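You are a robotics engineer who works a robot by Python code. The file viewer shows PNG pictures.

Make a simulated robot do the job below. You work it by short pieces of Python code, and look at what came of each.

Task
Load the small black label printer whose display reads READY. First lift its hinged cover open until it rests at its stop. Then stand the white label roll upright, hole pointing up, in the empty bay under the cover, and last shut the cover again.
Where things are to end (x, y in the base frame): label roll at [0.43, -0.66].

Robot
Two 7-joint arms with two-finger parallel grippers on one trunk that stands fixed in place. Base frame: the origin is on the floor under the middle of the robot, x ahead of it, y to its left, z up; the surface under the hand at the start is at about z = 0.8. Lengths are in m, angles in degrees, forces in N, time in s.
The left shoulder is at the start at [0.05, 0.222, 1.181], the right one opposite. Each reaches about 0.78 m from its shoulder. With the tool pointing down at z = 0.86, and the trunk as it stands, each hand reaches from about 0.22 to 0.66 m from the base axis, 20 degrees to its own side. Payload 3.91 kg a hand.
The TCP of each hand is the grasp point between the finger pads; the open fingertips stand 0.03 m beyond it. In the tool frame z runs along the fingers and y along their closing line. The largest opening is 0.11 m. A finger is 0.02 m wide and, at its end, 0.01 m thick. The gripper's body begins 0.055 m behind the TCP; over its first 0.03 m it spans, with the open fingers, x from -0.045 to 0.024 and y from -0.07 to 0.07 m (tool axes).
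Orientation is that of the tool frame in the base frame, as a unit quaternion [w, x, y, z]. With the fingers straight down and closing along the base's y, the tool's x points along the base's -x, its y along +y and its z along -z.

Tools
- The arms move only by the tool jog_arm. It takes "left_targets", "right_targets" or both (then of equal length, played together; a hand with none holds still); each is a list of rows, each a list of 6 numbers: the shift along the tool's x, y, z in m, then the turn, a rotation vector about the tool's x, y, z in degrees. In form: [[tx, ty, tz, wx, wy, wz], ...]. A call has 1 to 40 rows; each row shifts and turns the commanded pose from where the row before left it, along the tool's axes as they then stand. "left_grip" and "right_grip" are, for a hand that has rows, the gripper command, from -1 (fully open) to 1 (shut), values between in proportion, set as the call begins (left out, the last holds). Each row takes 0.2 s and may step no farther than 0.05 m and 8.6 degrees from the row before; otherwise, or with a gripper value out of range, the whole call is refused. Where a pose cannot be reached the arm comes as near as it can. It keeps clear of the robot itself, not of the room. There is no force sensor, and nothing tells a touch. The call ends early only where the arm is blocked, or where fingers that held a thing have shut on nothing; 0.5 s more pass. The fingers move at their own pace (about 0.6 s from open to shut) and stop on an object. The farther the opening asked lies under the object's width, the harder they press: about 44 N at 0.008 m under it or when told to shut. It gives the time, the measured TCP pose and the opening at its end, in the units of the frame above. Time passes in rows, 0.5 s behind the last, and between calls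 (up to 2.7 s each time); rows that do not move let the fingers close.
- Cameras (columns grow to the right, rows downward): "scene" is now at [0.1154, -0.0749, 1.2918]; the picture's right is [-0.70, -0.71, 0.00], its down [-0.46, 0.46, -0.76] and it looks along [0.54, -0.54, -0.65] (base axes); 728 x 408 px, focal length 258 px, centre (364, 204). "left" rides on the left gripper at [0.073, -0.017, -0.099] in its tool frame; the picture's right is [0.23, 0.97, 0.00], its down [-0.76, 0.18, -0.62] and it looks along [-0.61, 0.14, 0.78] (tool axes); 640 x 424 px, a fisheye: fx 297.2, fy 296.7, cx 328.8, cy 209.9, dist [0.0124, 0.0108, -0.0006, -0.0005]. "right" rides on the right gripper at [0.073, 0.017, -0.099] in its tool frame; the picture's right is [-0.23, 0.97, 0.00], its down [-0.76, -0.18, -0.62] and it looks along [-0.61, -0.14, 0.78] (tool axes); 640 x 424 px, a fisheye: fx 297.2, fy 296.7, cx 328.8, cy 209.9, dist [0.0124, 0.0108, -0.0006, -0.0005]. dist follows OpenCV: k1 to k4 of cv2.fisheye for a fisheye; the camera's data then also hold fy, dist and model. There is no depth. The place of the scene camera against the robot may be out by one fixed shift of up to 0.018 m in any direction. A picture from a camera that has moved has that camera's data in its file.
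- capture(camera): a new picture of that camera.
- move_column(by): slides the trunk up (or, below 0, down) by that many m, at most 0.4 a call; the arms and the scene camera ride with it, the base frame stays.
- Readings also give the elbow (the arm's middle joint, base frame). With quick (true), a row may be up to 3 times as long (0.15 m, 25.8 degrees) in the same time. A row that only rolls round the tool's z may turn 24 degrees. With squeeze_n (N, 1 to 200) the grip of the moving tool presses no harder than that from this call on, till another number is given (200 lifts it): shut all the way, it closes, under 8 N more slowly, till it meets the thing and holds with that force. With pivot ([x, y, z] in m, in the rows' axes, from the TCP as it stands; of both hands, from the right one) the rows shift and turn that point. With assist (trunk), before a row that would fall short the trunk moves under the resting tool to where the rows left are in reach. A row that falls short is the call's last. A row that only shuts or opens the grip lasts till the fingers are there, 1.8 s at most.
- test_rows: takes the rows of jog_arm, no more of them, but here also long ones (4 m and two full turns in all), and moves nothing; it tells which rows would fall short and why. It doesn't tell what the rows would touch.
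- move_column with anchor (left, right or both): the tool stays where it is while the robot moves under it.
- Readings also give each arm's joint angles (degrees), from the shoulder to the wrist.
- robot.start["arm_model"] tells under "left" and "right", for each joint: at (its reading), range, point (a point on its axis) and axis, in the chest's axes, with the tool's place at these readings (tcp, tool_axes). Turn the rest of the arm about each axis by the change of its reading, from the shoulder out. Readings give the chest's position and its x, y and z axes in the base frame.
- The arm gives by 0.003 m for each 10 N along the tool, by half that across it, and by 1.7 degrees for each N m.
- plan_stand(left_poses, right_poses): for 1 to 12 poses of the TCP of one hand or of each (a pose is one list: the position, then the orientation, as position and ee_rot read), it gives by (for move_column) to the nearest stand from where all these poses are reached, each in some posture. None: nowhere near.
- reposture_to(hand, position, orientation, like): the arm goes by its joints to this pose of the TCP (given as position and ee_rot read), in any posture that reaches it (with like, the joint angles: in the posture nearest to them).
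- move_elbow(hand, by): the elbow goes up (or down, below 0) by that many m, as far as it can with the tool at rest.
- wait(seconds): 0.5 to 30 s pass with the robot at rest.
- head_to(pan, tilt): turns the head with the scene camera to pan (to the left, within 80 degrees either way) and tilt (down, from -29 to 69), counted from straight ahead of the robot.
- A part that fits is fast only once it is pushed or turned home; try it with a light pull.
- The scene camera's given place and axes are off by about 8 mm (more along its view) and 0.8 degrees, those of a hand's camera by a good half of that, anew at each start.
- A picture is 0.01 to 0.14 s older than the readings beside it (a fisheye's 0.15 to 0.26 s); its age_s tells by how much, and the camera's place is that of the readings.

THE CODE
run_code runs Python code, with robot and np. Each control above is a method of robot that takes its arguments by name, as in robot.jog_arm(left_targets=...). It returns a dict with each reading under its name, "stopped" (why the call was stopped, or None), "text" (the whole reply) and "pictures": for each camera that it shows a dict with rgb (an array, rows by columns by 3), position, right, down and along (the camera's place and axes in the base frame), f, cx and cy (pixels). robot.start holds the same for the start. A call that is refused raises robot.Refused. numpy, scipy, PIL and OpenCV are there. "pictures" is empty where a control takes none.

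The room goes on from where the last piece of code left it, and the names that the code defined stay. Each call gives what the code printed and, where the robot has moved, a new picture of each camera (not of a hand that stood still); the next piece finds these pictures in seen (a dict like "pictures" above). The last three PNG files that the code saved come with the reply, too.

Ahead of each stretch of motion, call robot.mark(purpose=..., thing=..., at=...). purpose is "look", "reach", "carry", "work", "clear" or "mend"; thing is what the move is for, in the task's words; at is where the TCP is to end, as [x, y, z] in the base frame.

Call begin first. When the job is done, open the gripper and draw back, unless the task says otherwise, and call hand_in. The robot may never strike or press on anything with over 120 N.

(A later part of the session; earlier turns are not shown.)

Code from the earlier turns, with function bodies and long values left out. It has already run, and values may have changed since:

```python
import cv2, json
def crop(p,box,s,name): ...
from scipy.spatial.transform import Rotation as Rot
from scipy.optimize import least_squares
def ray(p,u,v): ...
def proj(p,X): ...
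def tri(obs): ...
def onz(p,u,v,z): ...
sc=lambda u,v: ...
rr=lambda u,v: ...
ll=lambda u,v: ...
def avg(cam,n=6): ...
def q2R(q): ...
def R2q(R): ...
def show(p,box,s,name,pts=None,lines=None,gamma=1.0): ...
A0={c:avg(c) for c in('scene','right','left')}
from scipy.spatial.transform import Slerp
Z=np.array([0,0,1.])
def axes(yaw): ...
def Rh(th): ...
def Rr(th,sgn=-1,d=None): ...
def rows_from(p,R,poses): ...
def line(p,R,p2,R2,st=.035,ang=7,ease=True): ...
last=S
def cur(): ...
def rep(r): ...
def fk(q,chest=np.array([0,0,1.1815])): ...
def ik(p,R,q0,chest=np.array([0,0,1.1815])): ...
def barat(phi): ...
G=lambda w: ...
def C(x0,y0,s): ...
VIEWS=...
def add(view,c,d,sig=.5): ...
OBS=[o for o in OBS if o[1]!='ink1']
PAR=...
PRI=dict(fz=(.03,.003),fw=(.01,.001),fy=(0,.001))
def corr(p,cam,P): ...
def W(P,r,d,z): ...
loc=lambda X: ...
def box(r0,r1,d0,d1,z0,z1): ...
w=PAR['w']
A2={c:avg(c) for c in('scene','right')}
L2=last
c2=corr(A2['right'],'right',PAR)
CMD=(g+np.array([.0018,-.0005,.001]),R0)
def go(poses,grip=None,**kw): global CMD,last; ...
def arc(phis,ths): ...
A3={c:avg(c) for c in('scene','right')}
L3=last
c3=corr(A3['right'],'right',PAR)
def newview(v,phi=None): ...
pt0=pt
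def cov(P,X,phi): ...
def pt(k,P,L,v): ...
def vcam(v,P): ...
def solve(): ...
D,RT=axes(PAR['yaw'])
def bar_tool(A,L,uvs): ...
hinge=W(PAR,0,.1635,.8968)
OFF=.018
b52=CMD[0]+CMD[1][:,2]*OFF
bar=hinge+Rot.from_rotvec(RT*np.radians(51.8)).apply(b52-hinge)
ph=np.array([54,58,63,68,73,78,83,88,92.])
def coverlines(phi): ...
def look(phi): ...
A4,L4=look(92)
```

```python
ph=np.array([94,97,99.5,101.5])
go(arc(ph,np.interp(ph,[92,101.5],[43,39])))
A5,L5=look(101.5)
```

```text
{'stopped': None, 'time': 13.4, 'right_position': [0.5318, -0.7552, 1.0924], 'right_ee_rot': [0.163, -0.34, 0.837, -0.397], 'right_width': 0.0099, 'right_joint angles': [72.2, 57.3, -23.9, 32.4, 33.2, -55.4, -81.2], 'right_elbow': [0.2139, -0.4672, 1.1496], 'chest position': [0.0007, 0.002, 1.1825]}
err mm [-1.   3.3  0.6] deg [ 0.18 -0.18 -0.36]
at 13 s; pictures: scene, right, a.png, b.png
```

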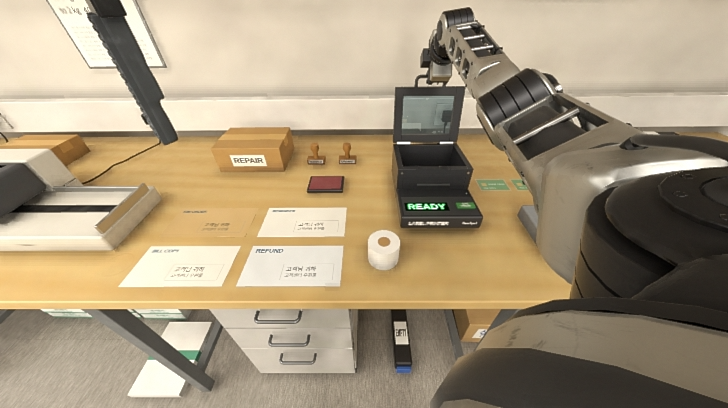

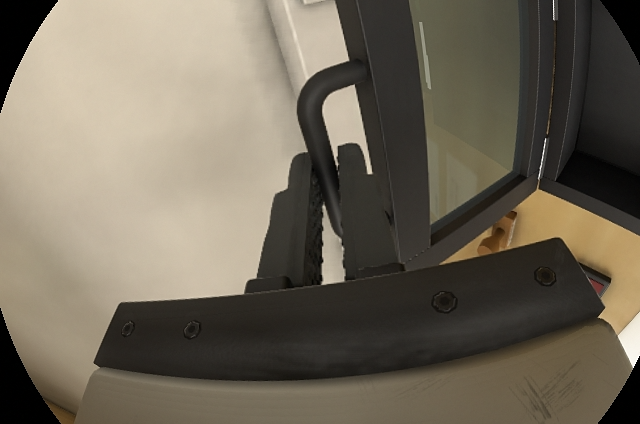

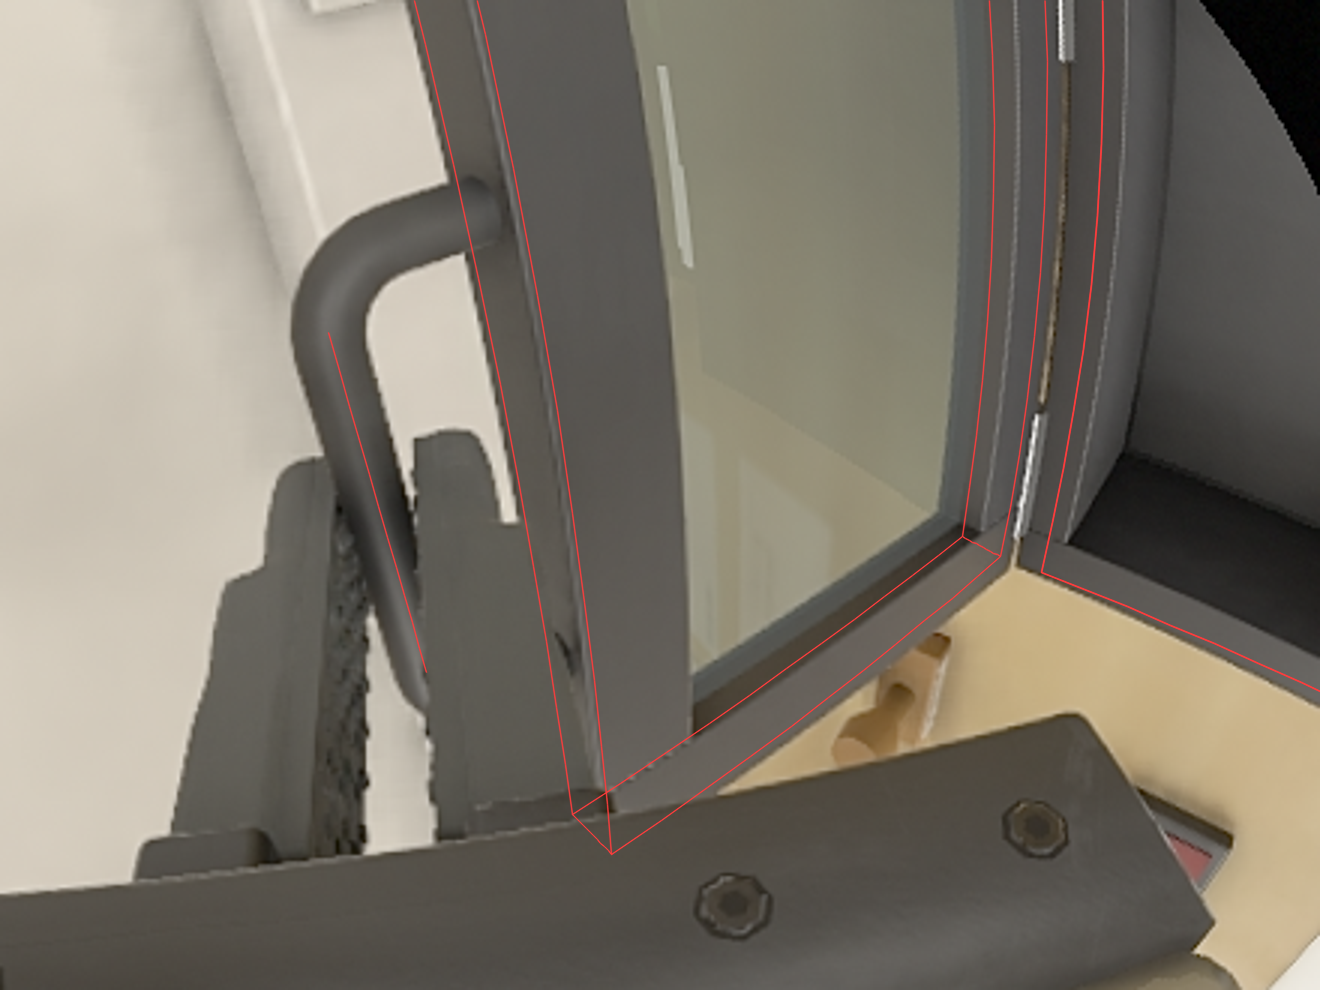

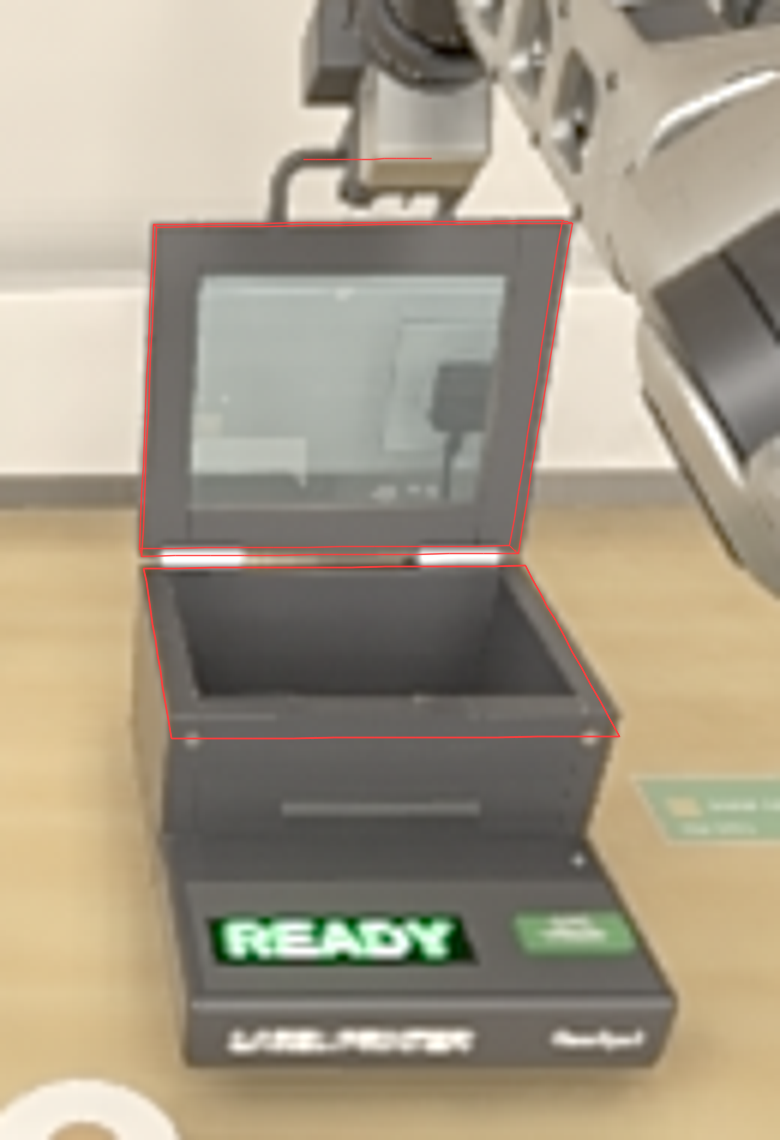

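```python
cc=C(370,50,6)
def fit_tilt(A,ob):
    c=corr(A['scene'],'scene',PAR);piv=W(PAR,0,.158,.801)
    def f(x):
        Rm=Rot.from_rotvec(-RT*np.radians(x[0]))
        return np.r_[np.ravel([proj(c,piv+Rm.apply(pt(k,PAR,None,'s9')-piv)+x[1]*D+x[2]*RT)[0]-cc(*uv) for k,uv in ob.items()])/.3,x[1]/.002]
    s=least_squares(f,[0,0,0]);print(s.x,np.abs(s.fun).max())
fit_tilt(A5,dict(dTL=(208,917),dBL=(216,967),dTR=(458,916),dBR=(479,966),sL=(193,738),sR=(591,737),oFL=(173,716),oFR=(622,714),kL=(244,558),kR=(419,556)))
fit_tilt(A4,dict(dTL=(205,942),dBL=(213,992),dTR=(455,941),dBR=(474,990),sL=(192,760),sR=(588,758),kL=(246,563),kR=(421,560)))
print(loc(cur()[0]+cur()[1][:,2]*OFF),loc(barat(101.5)))
piv=W(PAR,0,.158,.801)
for stop in(95,96,97,98,100):
  for al in(2,2.5,3,3.5):
    print(stop,al,loc(piv+Rot.from_rotvec(-RT*np.radians(al)).apply(barat(stop)-piv)))
```

```text
[1.83075110e+00 6.46401196e-03 1.58351061e-03] 3.2320059797892307
[-0.98838274  0.00544379  0.0009957 ] 2.7218951575462205
[-0.003   0.2148  1.081 ] [-0.0014  0.2179  1.0804]
95 2 [-0.0014  0.2066  1.0839]
95 2.5 [-0.0014  0.2091  1.0834]
95 3 [-0.0014  0.2116  1.083 ]
95 3.5 [-0.0014  0.214   1.0825]
96 2 [-0.0014  0.2099  1.0832]
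96 2.5 [-0.0014  0.2124  1.0827]
96 3 [-0.0014  0.2148  1.0822]
96 3.5 [-0.0014  0.2173  1.0817]
97 2 [-0.0014  0.2131  1.0824]
97 2.5 [-0.0014  0.2156  1.0819]
97 3 [-0.0014  0.218   1.0814]
97 3.5 [-0.0014  0.2205  1.0808]
98 2 [-0.0014  0.2164  1.0815]
98 2.5 [-0.0014  0.2188  1.081 ]
98 3 [-0.0014  0.2213  1.0805]
98 3.5 [-0.0014  0.2237  1.0799]
100 2 [-0.0014  0.2228  1.0797]
100 2.5 [-0.0014  0.2252  1.0791]
100 3 [-0.0014  0.2277  1.0785]
100 3.5 [-0.0014  0.2301  1.0779]
at 13 s; pictures: none, as the robot has not moved
```

```python
ph=np.array([100.8,99.8,98.8,98,97.4,96.9])
poses=arc(ph,np.interp(ph,[92,101.5],[43,39]))
robot.mark(purpose='mend',thing='label printer, rocked back at the cover stop',at=poses[-1][0].tolist())
go(poses)
A6,L6=look(97)
def shift(A,B,box):
    a=A['scene']['rgbf'].mean(2).astype(np.float32);b=B['scene']['rgbf'].mean(2).astype(np.float32)
    x0,y0,x1,y1=box;M=np.array([[1,0,x0],[0,1,y0]],np.float32)
    _,M=cv2.findTransformECC(a[y0:y1,x0:x1].copy(),b,M,cv2.MOTION_TRANSLATION,(3,100,1e-6),None,3)
    return (M[:,2]-[x0,y0]).round(2)
for A in(A3,A4,A6): print(shift(A0,A,(398,200,486,236)),shift(A0,A,(250,200,350,290)))
```

```text
{'stopped': None, 'time': 14.9, 'right_position': [0.522, -0.7461, 1.0951], 'right_ee_rot': [0.159, -0.342, 0.842, -0.385], 'right_width': 0.0099, 'right_joint angles': [67.5, 60.0, -22.8, 40.3, 34.9, -60.5, -77.7], 'right_elbow': [0.2009, -0.4768, 1.1384], 'chest position': [0.001, 0.0016, 1.1824]}
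err mm [-0.6  2.  -0.9] deg [-0.18 -0.08 -0.41]
[-0.25  0.3 ] [0.03 0.33]
[-0.1   0.29] [0.12 0.24]
[-0.07 -0.14] [0.17 0.2 ]
at 15 s; pictures: scene, right, a.png, b.png
```

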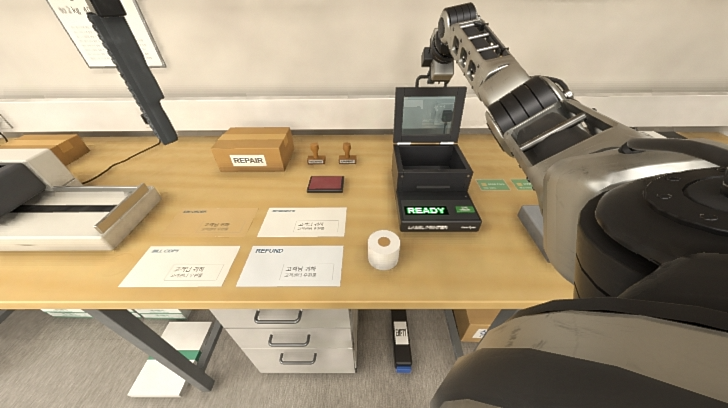

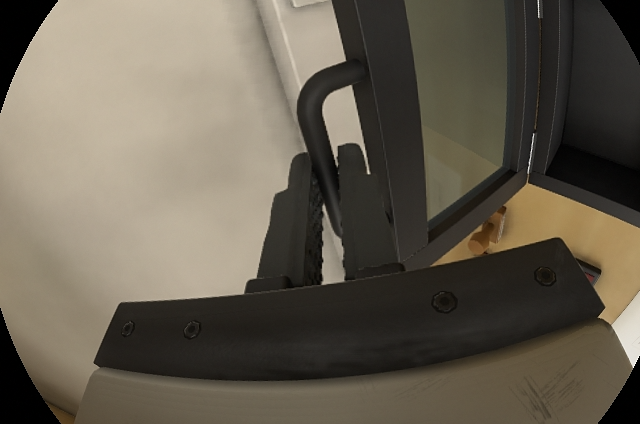

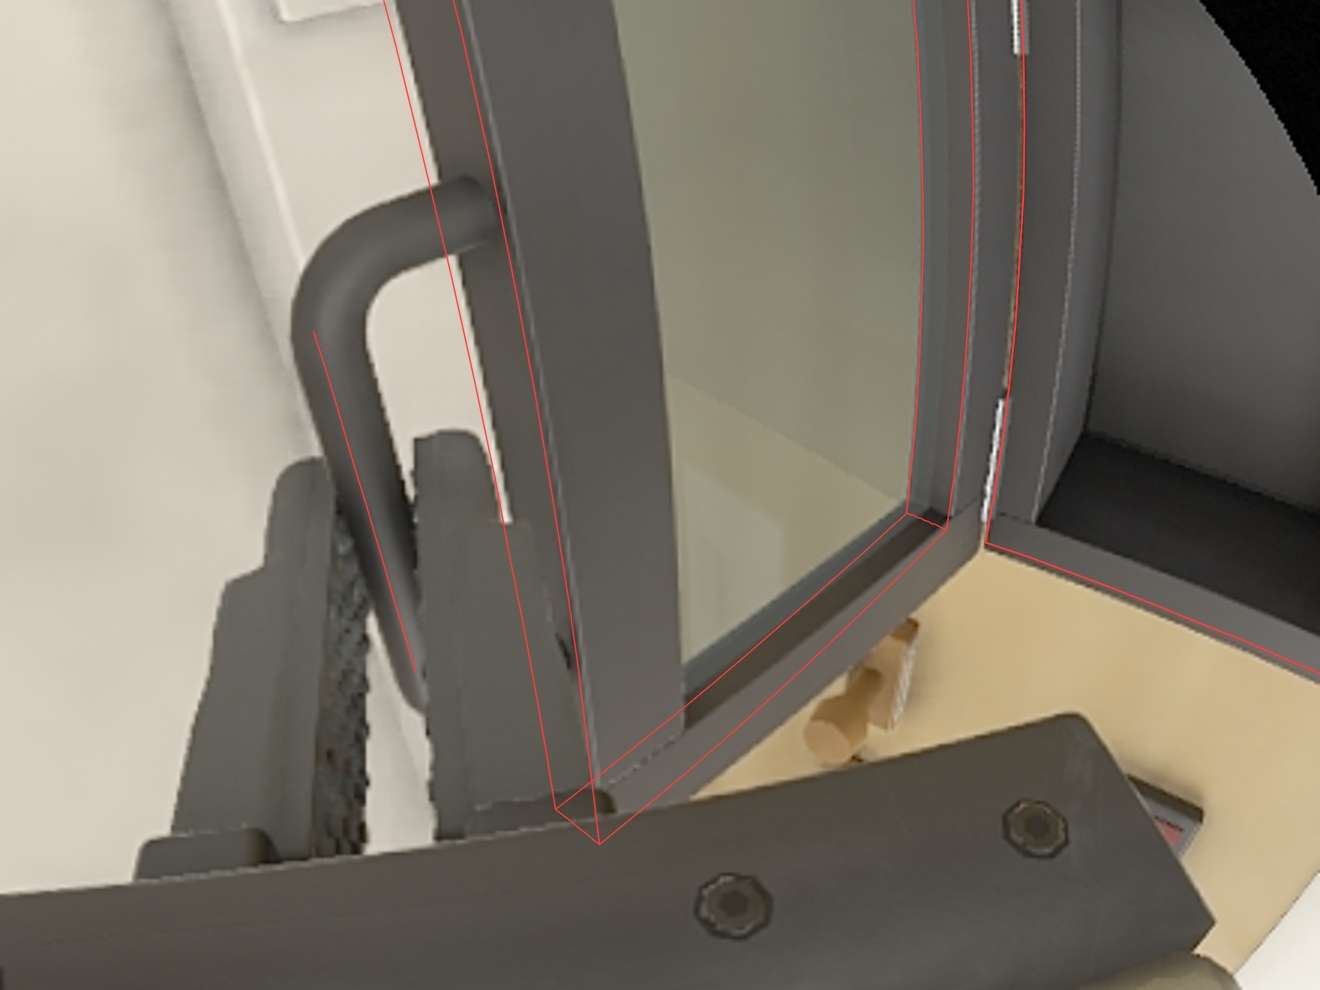

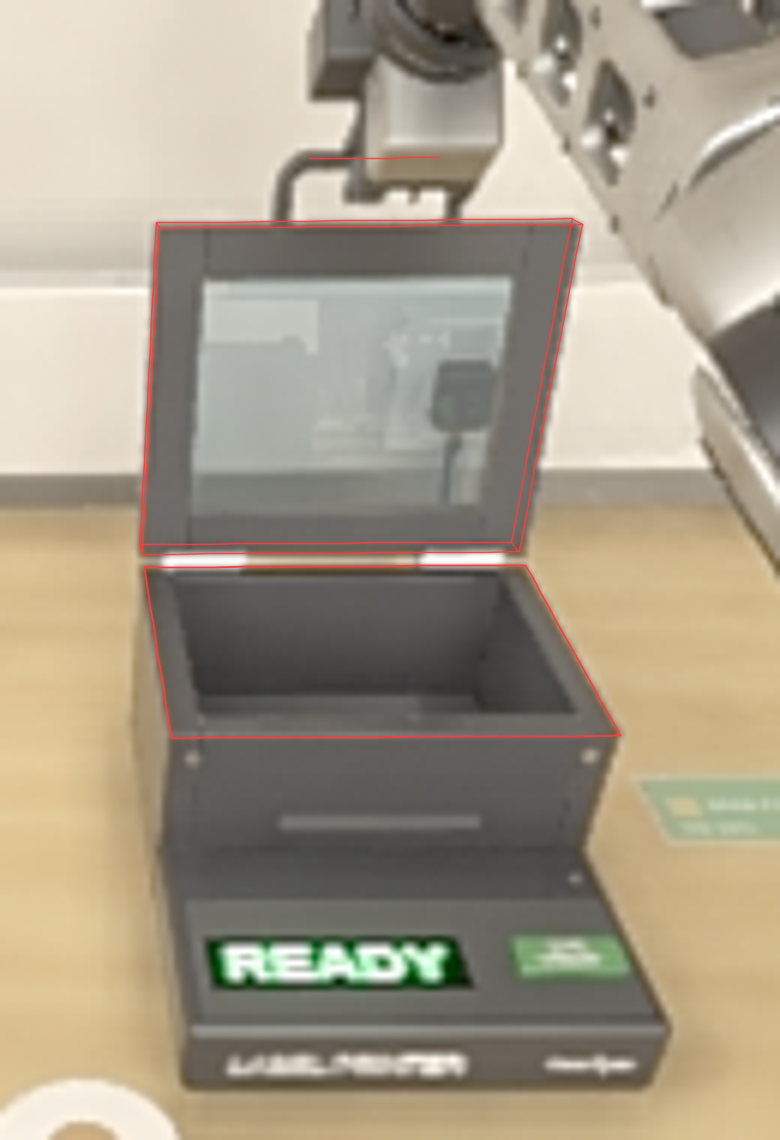

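```python
HOLD=CMD
back=CMD[0]-CMD[1][:,2]*.045
robot.mark(purpose='clear',thing='hinged cover of the label printer',at=back.tolist())
go([CMD,CMD,CMD,CMD]+line(*CMD,back,CMD[1],st=.018),grip=G(.023))
A7,L7=look(96)
print(shift(A0,A7,(398,200,486,236)),shift(A0,A7,(250,200,350,290)))
# roll size from the first hand picture
c0=vcam('r0',PAR)
e=[onz(c0,*C(100,0,4)(*uv),PAR['rz']) for uv in((849,196),(1029,196),(940,283),(940,106))]
print(e,np.linalg.norm(e[0]-e[1]),np.linalg.norm(e[2]-e[3]))
```

```text
{'stopped': None, 'time': 17.2, 'right_position': [0.499, -0.7237, 1.1272], 'right_ee_rot': [0.157, -0.346, 0.841, -0.385], 'right_width': 0.0227, 'right_joint angles': [59.1, 67.0, -19.9, 57.4, 38.7, -69.2, -70.8], 'right_elbow': [0.1622, -0.4952, 1.1346], 'chest position': [0.0005, -0.0009, 1.1827]}
err mm [0.3 0.2 1.7] deg [-0.08 -0.08  0.11]
[-0.49  0.07] [0.08 0.27]
[array([ 0.3419, -0.4038,  0.8564]), array([ 0.3577, -0.3355,  0.8564]), array([ 0.3854, -0.3775,  0.8564]), array([ 0.3149, -0.3612,  0.8564])] 0.07010370888904521 0.07235979546681984
at 17 s; pictures: scene, right, a.png, b.png
```

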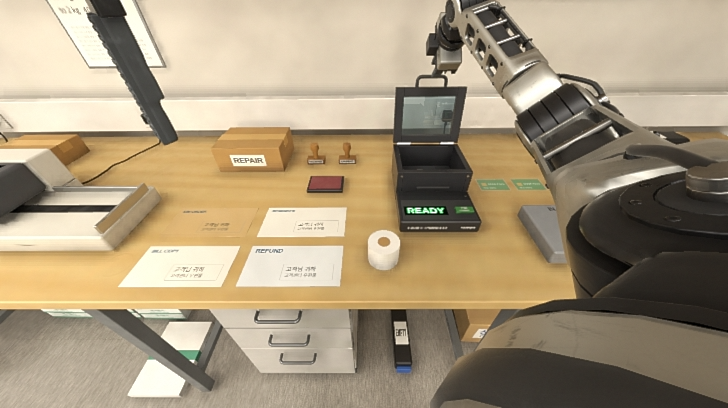

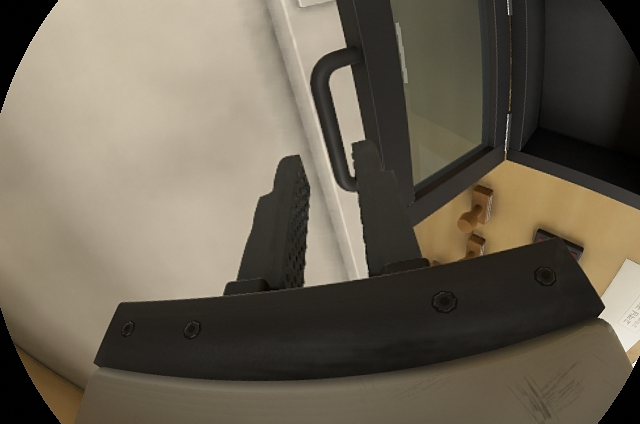

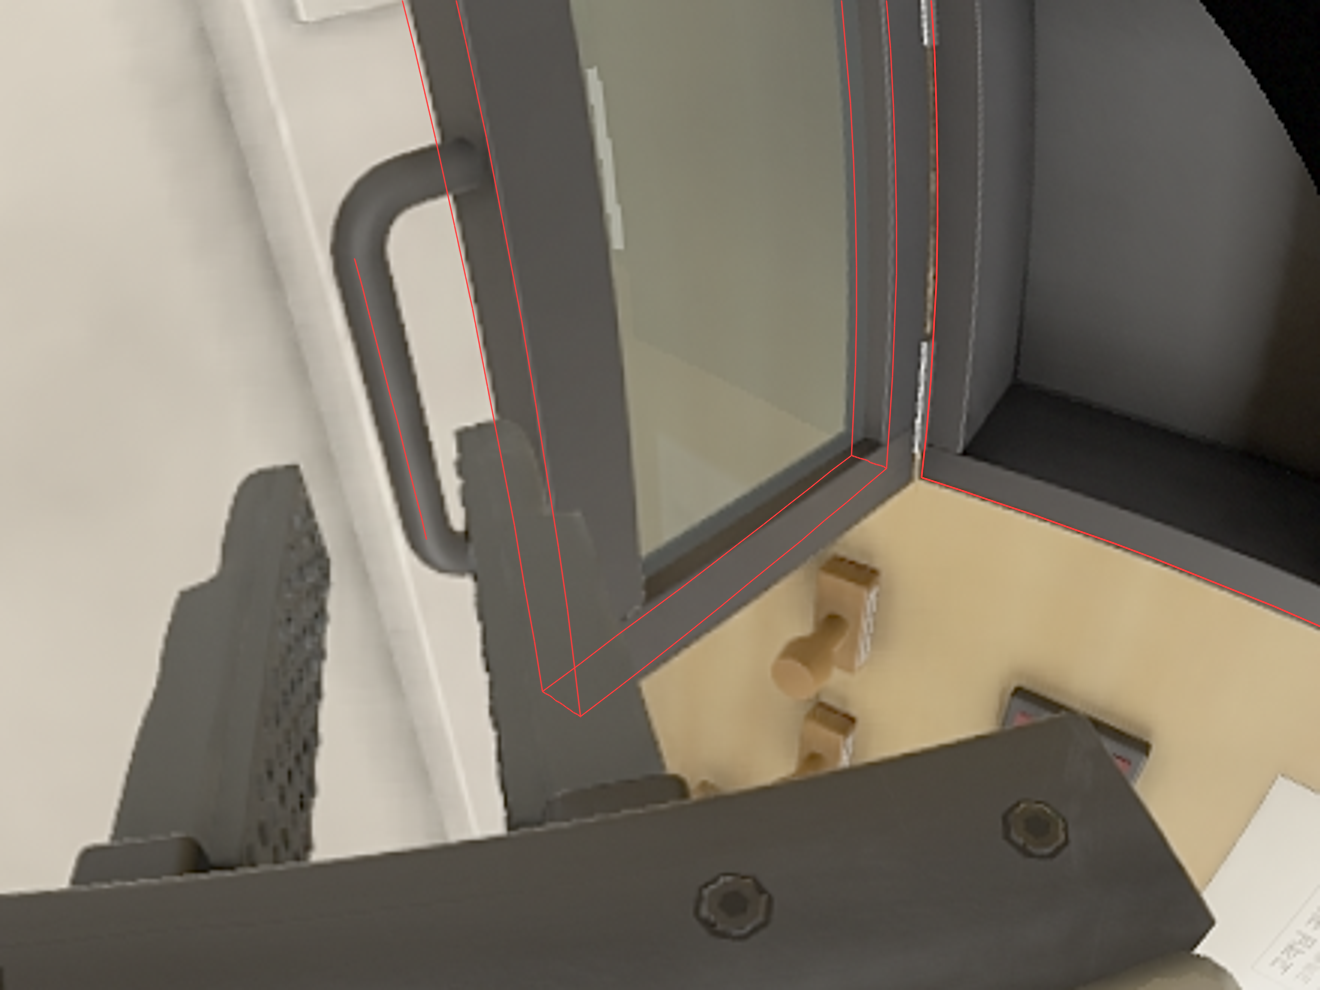

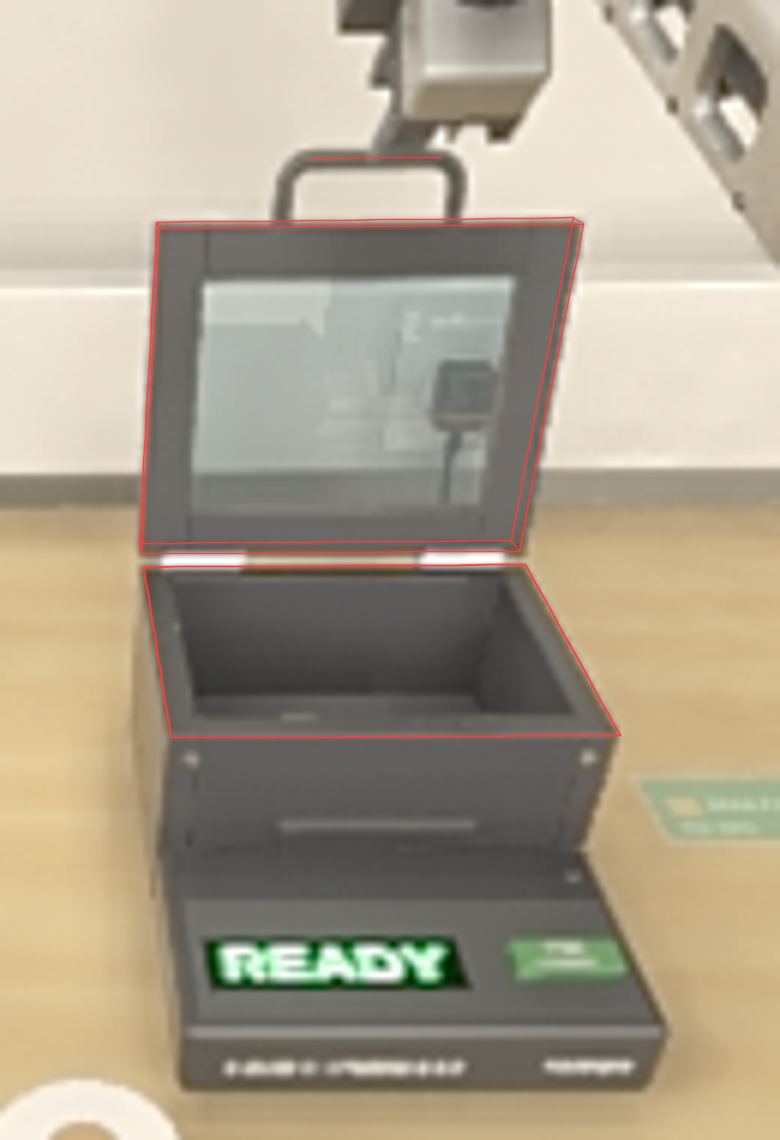

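```python
def bez(ctrl,Ra,Rb,st=.04,ang=7.5,r0=0.,r1=1.):
    from math import comb
    ctrl=np.array(ctrl);n=len(ctrl)-1;t=np.linspace(0,1,400)
    X=sum(comb(n,i)*np.outer(t**i*(1-t)**(n-i),ctrl[i]) for i in range(n+1))
    s=np.r_[0,np.cumsum(np.linalg.norm(np.diff(X,axis=0),axis=1))];Ln=s[-1];s/=Ln
    a=np.degrees(Rot.from_matrix(Ra.T@Rb).magnitude())
    N=int(np.ceil(1.3*max(Ln/st,a/ang/(r1-r0))));u=np.arange(1,N+1)/N;u=.4*u+.6*(3*u**2-2*u**3)
    sl=Slerp([0,1],Rot.from_matrix([Ra,Rb]))
    return [(np.array([np.interp(k,s,X[:,j]) for j in range(3)]),sl(np.clip((k-r0)/(r1-r0),0,1)).as_matrix()) for k in u]
roll=np.array([PAR['rx'],PAR['ry'],.836]);tgt=np.array([.432,-.662,.862])
for sgn,yw,th in((-1,-45,75),(-1,-60,75),(-1,-30,75),(1,-45,75),(1,-20,75)):
    Rg=Rr(th,sgn,axes(yw)[0]);Rp=Rr(th,sgn)
    gp=roll-Rg[:,2]*.009;pp=tgt-Rp[:,2]*.009;pre=gp-Rg[:,2]*.08
    p1=bez([CMD[0],CMD[0]-D*.15+Z*.01,pre-Rg[:,2]*.13,pre],CMD[1],Rg)
    p2=bez([gp,gp+Z*.2,pp+Z*.22,pp],Rg,Rp)
    allp=p1[1::2]+[(gp,Rg)]+p2[1::2]+[p2[-1]]
    print(sgn,yw,robot.test_rows(right_targets=rows_from(*CMD,allp))['text'][:300])
    q=np.array(last['right_joint angles'])
    for i,(a,b) in enumerate(allp):
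        q,e=ik(a,b,q)
        if i%3==0 or i==len(allp)-1:print('  ',a.round(3),q.round(0),round(e,1),fk(q)[2][3].round(2))
```

```text
-1 -45 every row is in reach
   [ 0.476 -0.697  1.126] [ 50.  72. -17.  69.  42. -75. -57.] 0.0 [ 0.14 -0.5   1.13]
   [ 0.383 -0.529  1.09 ] [ 35.  96. -25. 113.  65. -89.  17.] 0.0 [ 0.05 -0.52  1.21]
   [ 0.33  -0.365  0.98 ] [ 29.  83. -31. 135.  65. -96.  82.] 0.0 [ 0.09 -0.52  1.15]
   [ 0.35  -0.372  0.882] [ 19.  78. -38. 124.  55. -81.  89.] 0.0 [ 0.09 -0.51  1.11]
   [ 0.388 -0.51   1.015] [ 29.  90. -26. 103.  78. -85.  58.] 0.0 [ 0.07 -0.52  1.18]
   [ 0.43  -0.657  0.908] [ 39.  69. -31.  56.  65. -75.  24.] 0.0 [ 0.14 -0.5   1.1 ]
   [ 0.43  -0.66   0.871] [ 38.  66. -31.  51.  64. -71.  22.] 0.0 [ 0.14 -0.49  1.09]
-1 -60 every row is in reach
   [ 0.479 -0.701  1.126] [ 51.  71. -17.  68.  41. -75. -57.] 0.0 [ 0.14 -0.5   1.13]
   [ 0.399 -0.555  1.1  ] [ 30.  90. -17. 108.  57. -93.  12.] 0.0 [ 0.07 -0.52  1.19]
   [ 0.343 -0.387  1.014] [  28.   73.  -19.  130.   61. -115.   78.] 0.0 [ 0.11 -0.5   1.11]
   [ 0.349 -0.368  0.845] [  7.  64. -25. 119.  44. -91.  97.] 0.0 [ 0.08 -0.49  1.05]
   [ 0.369 -0.44   0.986] [ 11.  81.  -8. 117.  69. -95.  81.] 0.0 [ 0.08 -0.52  1.14]
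   [ 0.424 -0.637  0.961] [ 33.  70. -16.  67.  60. -87.  31.] 0.0 [ 0.12 -0.5   1.1 ]
   [ 0.43  -0.66   0.871] [ 34.  62. -19.  51.  57. -74.  20.] 0.0 [ 0.15 -0.48  1.07]
-1 -30 every row is in reach
   [ 0.476 -0.698  1.126] [ 50.  72. -17.  69.  42. -75. -58.] 0.0 [ 0.14 -0.5   1.13]
   [ 0.38  -0.533  1.09 ] [ 37. 100. -30. 112.  70. -83.   9.] 0.0 [ 0.04 -0.52  1.23]
   [ 0.325 -0.371  0.979] [ 33.  92. -39. 136.  69. -84.  68.] 0.0 [ 0.06 -0.52  1.19]
   [ 0.349 -0.373  0.882] [ 24.  83. -46. 124.  57. -72.  76.] 0.0 [ 0.08 -0.52  1.14]
   [ 0.388 -0.51   1.015] [ 36.  92. -34. 103.  81. -82.  50.] 0.0 [ 0.06 -0.52  1.19]
   [ 0.429 -0.657  0.908] [ 42.  71. -37.  56.  69. -73.  24.] 0.0 [ 0.13 -0.5   1.11]
   [ 0.43  -0.66   0.871] [ 40.  67. -38.  51.  68. -69.  23.] 0.0 [ 0.14 -0.49  1.1 ]
1 -45 every row is in reach
   [ 0.476 -0.697  1.126] [ 49.  75. -18.  69.  48. -72. -70.] 0.0 [ 0.13 -0.51  1.14]
   [ 0.383 -0.529  1.09 ] [ 42. 108. -40. 113.  78. -65. -71.] 0.0 [ 0.01 -0.51  1.25]
   [ 0.33  -0.365  0.98 ] [ 34.  91. -40. 136.  68. -83. -77.] 0.0 [ 0.07 -0.52  1.18]
   [ 0.35  -0.372  0.882] [ 28.  80. -49. 124.  56. -78. -90.] 0.0 [ 0.09 -0.51  1.13]
   [ 0.388 -0.51   1.015] [  40.   90.  -37.  103.   78.  -85. -122.] 0.0 [ 0.07 -0.52  1.18]
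   [ 0.43  -0.657  0.908] [  43.   71.  -39.   56.   70.  -73. -155.] 0.0 [ 0.13 -0.5   1.11]
   [ 0.43  -0.66   0.871] [  41.   68.  -40.   51.   69.  -68. -157.] 0.0 [ 0.14 -0.49  1.1 ]
1 -20 every row is in reach
   [ 0.481 -0.704  1.126] [ 51.  73. -18.  67.  46. -71. -72.] 0.0 [ 0.13 -0.51  1.14]
   [ 0.403 -0.584  1.106] [ 42. 108. -42. 103.  80. -54. -79.] 0.0 [ 0.01 -0.51  1.25]
   [ 0.337 -0.433  1.037] [ 40. 114. -46. 131.  81. -56. -97.] 0.0 [-0.01 -0.5   1.27]
   [ 0.326 -0.362  0.933] [  30.   94.  -48.  134.   65.  -68. -110.] 0.0 [ 0.06 -0.52  1.19]
   [ 0.355 -0.393  0.935] [  33.   90.  -46.  125.   69.  -72. -116.] 0.0 [ 0.07 -0.52  1.18]
   [ 0.409 -0.585  1.006] [  43.   86.  -38.   84.   78.  -82. -147.] 0.0 [ 0.08 -0.52  1.17]
   [ 0.43  -0.66   0.871] [  42.   68.  -41.   51.   70.  -68. -157.] 0.0 [ 0.14 -0.49  1.1 ]
   [ 0.43  -0.66   0.871] [  42.   68.  -41.   51.   70.  -68. -157.] 0.0 [ 0.14 -0.49  1.1 ]
at 17 s; pictures: scene
```

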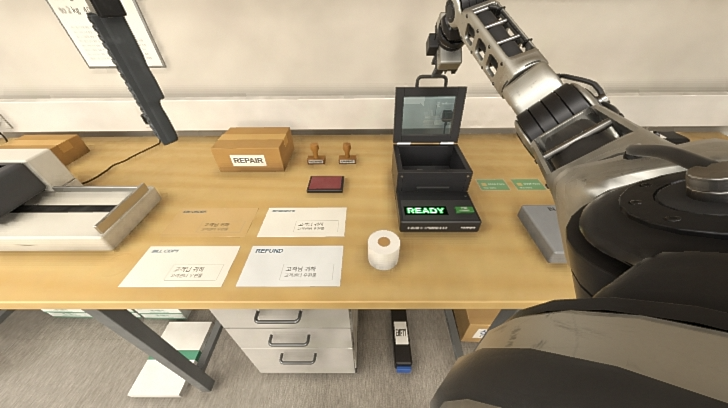

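```python
Rg=Rr(75,-1,axes(-30)[0]);Rp=Rr(75,-1)
gp=roll-Rg[:,2]*.009;pre=gp-Rg[:,2]*.07
robot.mark(purpose='reach',thing='white label roll',at=gp.tolist())
go(bez([CMD[0],CMD[0]-D*.13+Z*.005,pre-Rg[:,2]*.10,pre],CMD[1],Rg,st=.042),grip=G(.10),squeeze_n=20)
A8={c:avg(c) for c in('scene','right')};L8=last
def cyl(x,y,z0,z1,r=.035):
    t=np.linspace(0,2*np.pi,25);return [np.c_[x+r*np.cos(t),y+r*np.sin(t),z+0*t] for z in(z0,z1)]
c8=corr(A8['right'],'right',PAR)
show(c8,(160,0,520,300),4,'a.png',lines=cyl(PAR['rx'],PAR['ry'],PAR['zk'],PAR['rz']),pts=[[PAR['rx'],PAR['ry'],PAR['rz']]])
```

```text
{'stopped': None, 'time': 20.8, 'right_position': [0.3334, -0.3594, 0.9107], 'right_ee_rot': [0.128, 0.256, 0.957, -0.036], 'right_width': 0.1, 'right_joint angles': [18.1, 85.7, -36.7, 131.0, 59.3, -75.4, 78.0], 'right_elbow': [0.0765, -0.5183, 1.156], 'chest position': [0.0006, 0.0001, 1.1817]}
err mm [ 0.8  0.6 -1.6] deg [-0.18  0.29  0.07]
at 21 s; pictures: scene, right, a.png
```

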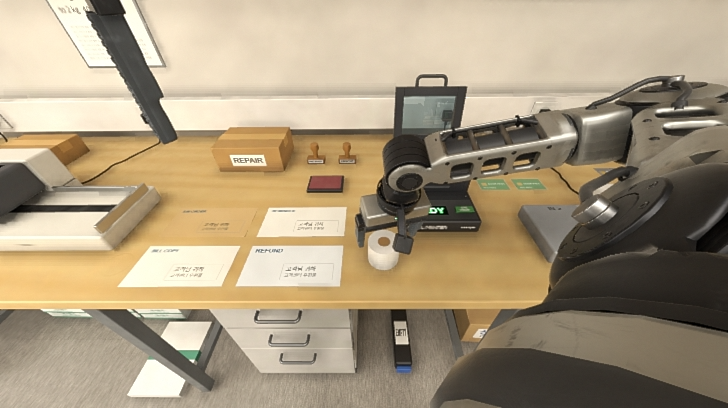

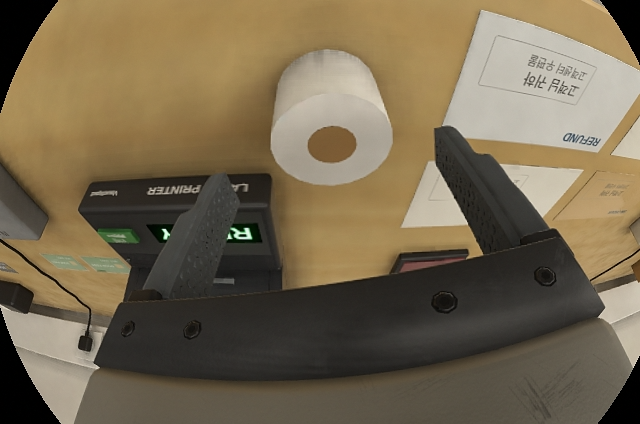

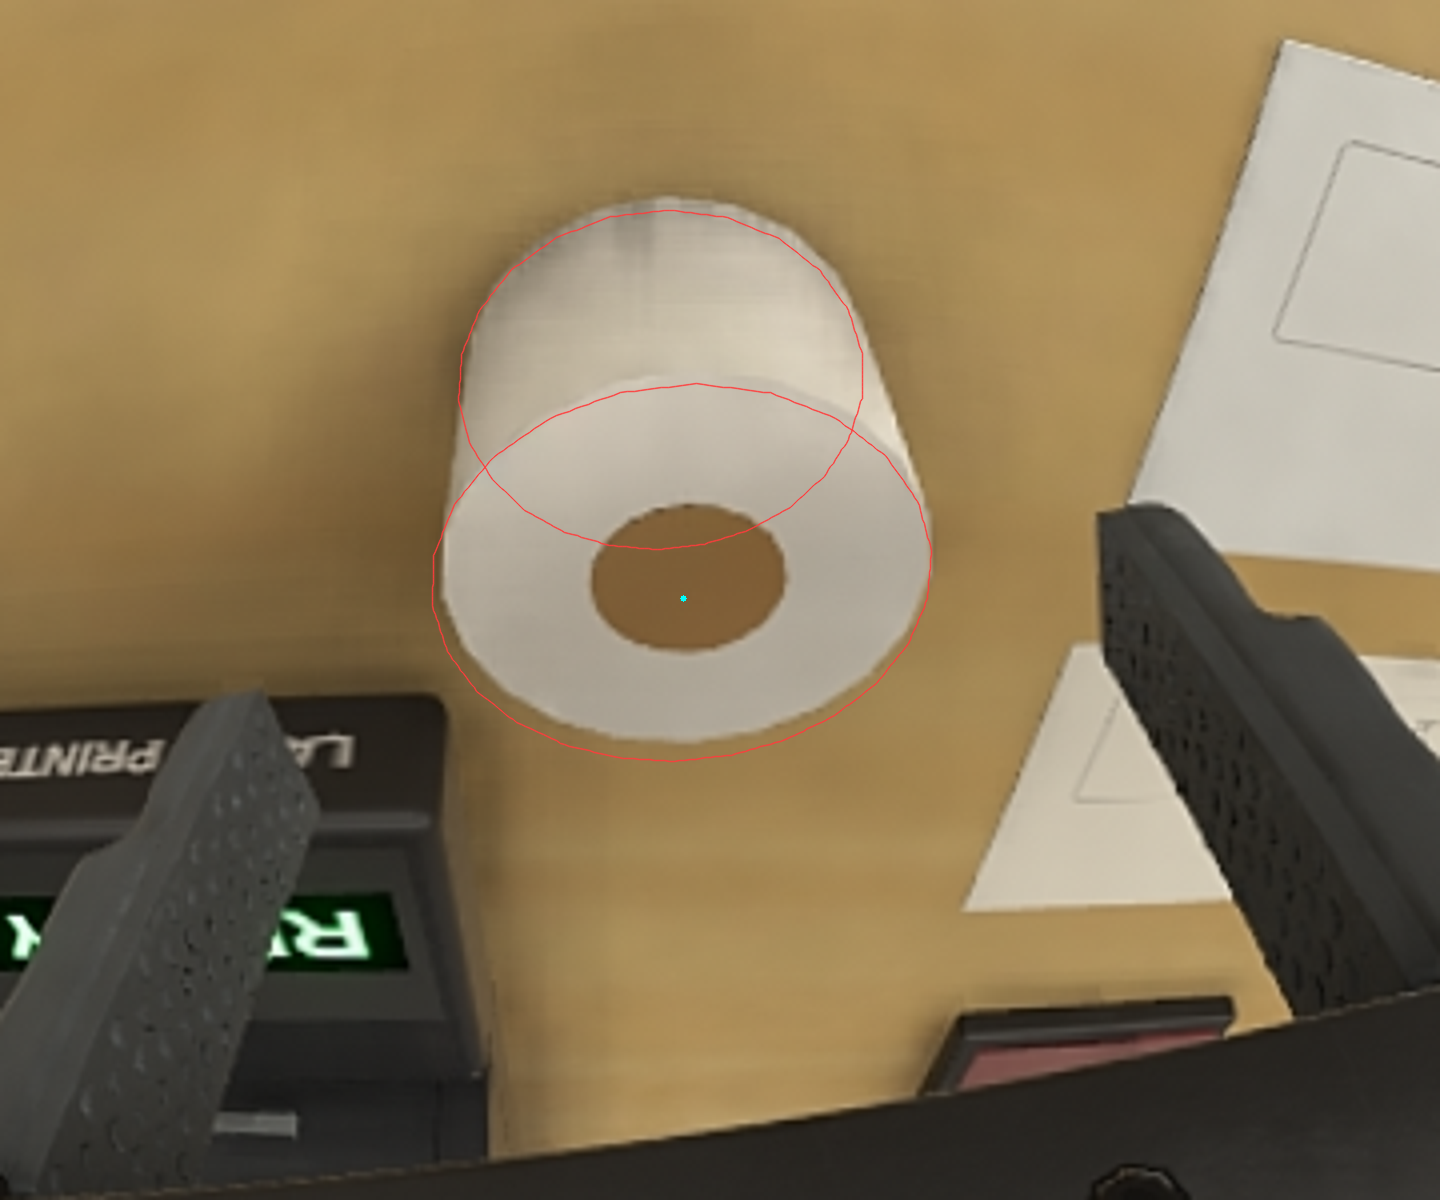

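```python
VIEWS.update(r8=('right',A8['right'],L8),r4=('right',A4['right'],L4),r7=('right',A7['right'],L7))
newview('r8');newview('r4',92);newview('r7',96)
add('r8',C(160,0,4),dict(roll=(688,582),e1=(962,911),e2=(1074,645),dTL=(410,970),dBL=(396,893)))
add('r4',C(200,0,3),dict(oBL=(914,513),iBL=(959,488),gBL=(1008,400),kR=(922,43),kL=(922,368),vFL=(661,704),vBL=(882,493)))
add('r7',C(200,0,3),dict(oBL=(921,480),iBL=(964,455),gBL=(1014,382),kR=(929,45),kL=(927,342),vFL=(644,601),vBL=(885,447)))
solve()
D,RT=axes(PAR['yaw']);O=W(PAR,0,0,0)
print(loc(np.array([.43,-.66,0])))
roll=np.array([PAR['rx'],PAR['ry'],PAR['zk']+.034]);gp=roll-Rg[:,2]*.009
assert np.linalg.norm(roll-[.35,-.37,.836])<.006
robot.mark(purpose='reach',thing='white label roll',at=gp.tolist())
go(line(*CMD,gp,Rg,st=.022))
go([CMD],grip=1,squeeze_n=20)
A9={c:avg(c,3) for c in('scene','right')};L9=last
```

```text
x=0.3893±0.0012, y=-0.6144±0.0009, yaw=-45.3207±0.1498, w=0.0989±0.0003, dep=0.1575±0.0011, zt=0.9176±0.0013, th=0.0148±0.0002, hw=0.0403±0.0003, wi=0.0752±0.0003, wf=0.0252±0.0005, wb=0.1353±0.0007, zd=0.8401±0.0015, dl=-0.0862±0.0004, dr=0.0233±0.0003, df=-0.1026±0.0005, db=-0.0695±0.0004, sw=0.0888±0.0005, sz=0.8869±0.0014, rx=0.3508±0.0014, ry=-0.3703±0.0011, rz=0.8543±0.0021, zk=0.8002±0.0021, e1x=0.5408±0.0020, e1y=-0.4279±0.0012, e2x=0.4638±0.0016, e2y=-0.3496±0.0010, e3x=0.4427±0.0016, e3y=-0.3273±0.0012, fz=0.0284±0.0016, fw=0.0091±0.0003, fy=0.0007±0.0004, scene0=0.0054±0.0025, scene1=0.0071±0.0026, scene2=0.0058±0.0024, scene3=-0.1145±0.2096, scene4=-0.4577±0.2066, scene5=0.4869±0.1529, right0=-0.0007±0.0004, right1=0.0002±0.0010, right2=0.0071±0.0014, right3=-0.1290±0.1405, right4=0.1693±0.1289, right5=0.2999±0.1170, left0=0.0040±0.0022, left1=0.0007±0.0024, left2=-0.0011±0.0024, left3=0.1542±0.2239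, left4=0.3126±0.1994, left5=-0.1743±0.1948, phi2=-0.1870±0.1959, phi3=52.9598±0.2078, hd=0.1603±0.0006, hz=0.9003±0.0014, zr=0.8988±0.0014, wall=0.0145±0.0003, zf=0.8274±0.0017, kw=0.0468±0.0003, odep=0.1594±0.0006, phi4=94.4667±0.3347, phi7=99.7236±0.3827
[('r1', 'wFR', [-1.1, -1.0]), ('l0', 'cFL', [-1.2, 1.3]), ('r3', 'hR', [-1.1, 0.3]), ('r3', 'oBL', [-1.0, -0.2]), ('r3', 'kL', [-0.8, 0.8]), ('r3', 'vBL', [5.4, -0.3]), ('r8', 'dBL', [-1.4, 0.1]), ('r4', 'vBL', [-1.3, -2.7]), ('r7', 'vBL', [-1.7, -0.9])]
[0.0031 0.061  0.    ]
{'stopped': None, 'time': 22.2, 'right_position': [0.348, -0.3697, 0.8414], 'right_ee_rot': [0.127, 0.256, 0.958, -0.035], 'right_width': 0.1, 'right_joint angles': [14.2, 77.1, -41.1, 121.0, 49.6, -70.5, 75.1], 'right_elbow': [0.087, -0.5095, 1.1101], 'chest position': [0.0006, 0.0, 1.1817]}
err mm [-0.8 -0.5 -1.5] deg [-0.1   0.13  0.09]
{'stopped': None, 'time': 24.1, 'right_position': [0.3477, -0.3682, 0.8408], 'right_ee_rot': [0.127, 0.256, 0.958, -0.035], 'right_width': 0.0693, 'right_joint angles': [14.3, 77.2, -41.1, 121.1, 49.7, -70.5, 75.1], 'right_elbow': [0.0832, -0.5091, 1.1082], 'chest position': [0.0006, 0.0001, 1.1817]}
err mm [-1.1  1.  -2.1] deg [-0.1   0.13  0.09]
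at 24 s; pictures: scene, right
```

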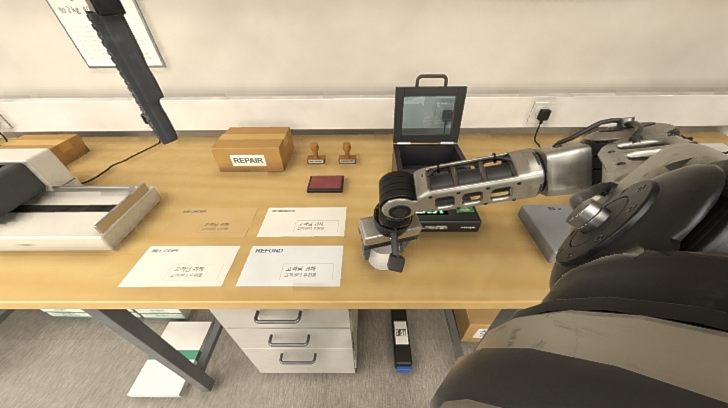

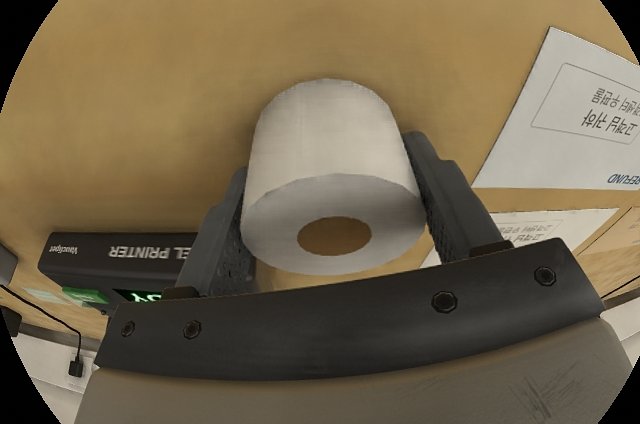

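```python
tgt=np.array([.4325,-.6615,PAR['zf']+.034]);pp=tgt-Rp[:,2]*.009
over=pp+Z*.088
poses=bez([gp,gp+Z*.19,over+Z*.075-D*.02,over],Rg,Rp,st=.04,r0=.15,r1=.9)
ok=True
for a,b in poses:
    l=loc(a+b[:,2]*.009-Z*.034);print(l)
    if -.05<l[1]<.055 and l[2]<.918: ok=False
    if -.17<l[1] and l[2]<.87: ok=False
print(ok)
if ok:
    robot.mark(purpose='carry',thing='white label roll',at=pp.tolist())
    go(poses)
    A10={c:avg(c) for c in('scene','right')};L10=last
    wl=PAR['wall'];w=PAR['w']
    bay=box(-w+wl,w-wl,wl,PAR['odep']-wl,PAR['zf'],PAR['zr'])
    show(corr(A10['right'],'right',PAR),(40,0,640,330),3,'a.png',gamma=.6,lines=bay+cyl(tgt[0],tgt[1],PAR['zf']+.088,PAR['zf']+.142))
```

```text
[-0.1439 -0.2001  0.8154]
[-0.1422 -0.1973  0.8368]
[-0.138  -0.1902  0.8625]
[-0.13   -0.1768  0.8896]
[-0.118  -0.1565  0.9147]
[-0.1025 -0.1303  0.9352]
[-0.085  -0.1003  0.9499]
[-0.0666 -0.0685  0.9587]
[-0.0485 -0.0367  0.962 ]
[-0.0317 -0.0066  0.9603]
[-0.0172  0.0203  0.9538]
[-0.0059  0.0424  0.943 ]
[7.00e-04 5.73e-02 9.29e-01]
[0.0024 0.0639 0.9154]
True
{'stopped': None, 'time': 27.3, 'right_position': [0.4302, -0.6586, 0.9571], 'right_ee_rot': [0.122, 0.383, 0.914, -0.051], 'right_width': 0.0693, 'right_joint angles': [41.7, 70.0, -25.0, 58.5, 61.4, -83.3, 23.7], 'right_elbow': [0.1408, -0.4995, 1.1116], 'chest position': [0.0007, -0.0001, 1.1817]}
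err mm [-0.7  1.2 -1. ] deg [-0.02  0.2  -0.13]
at 27 s; pictures: scene, right, a.png
```

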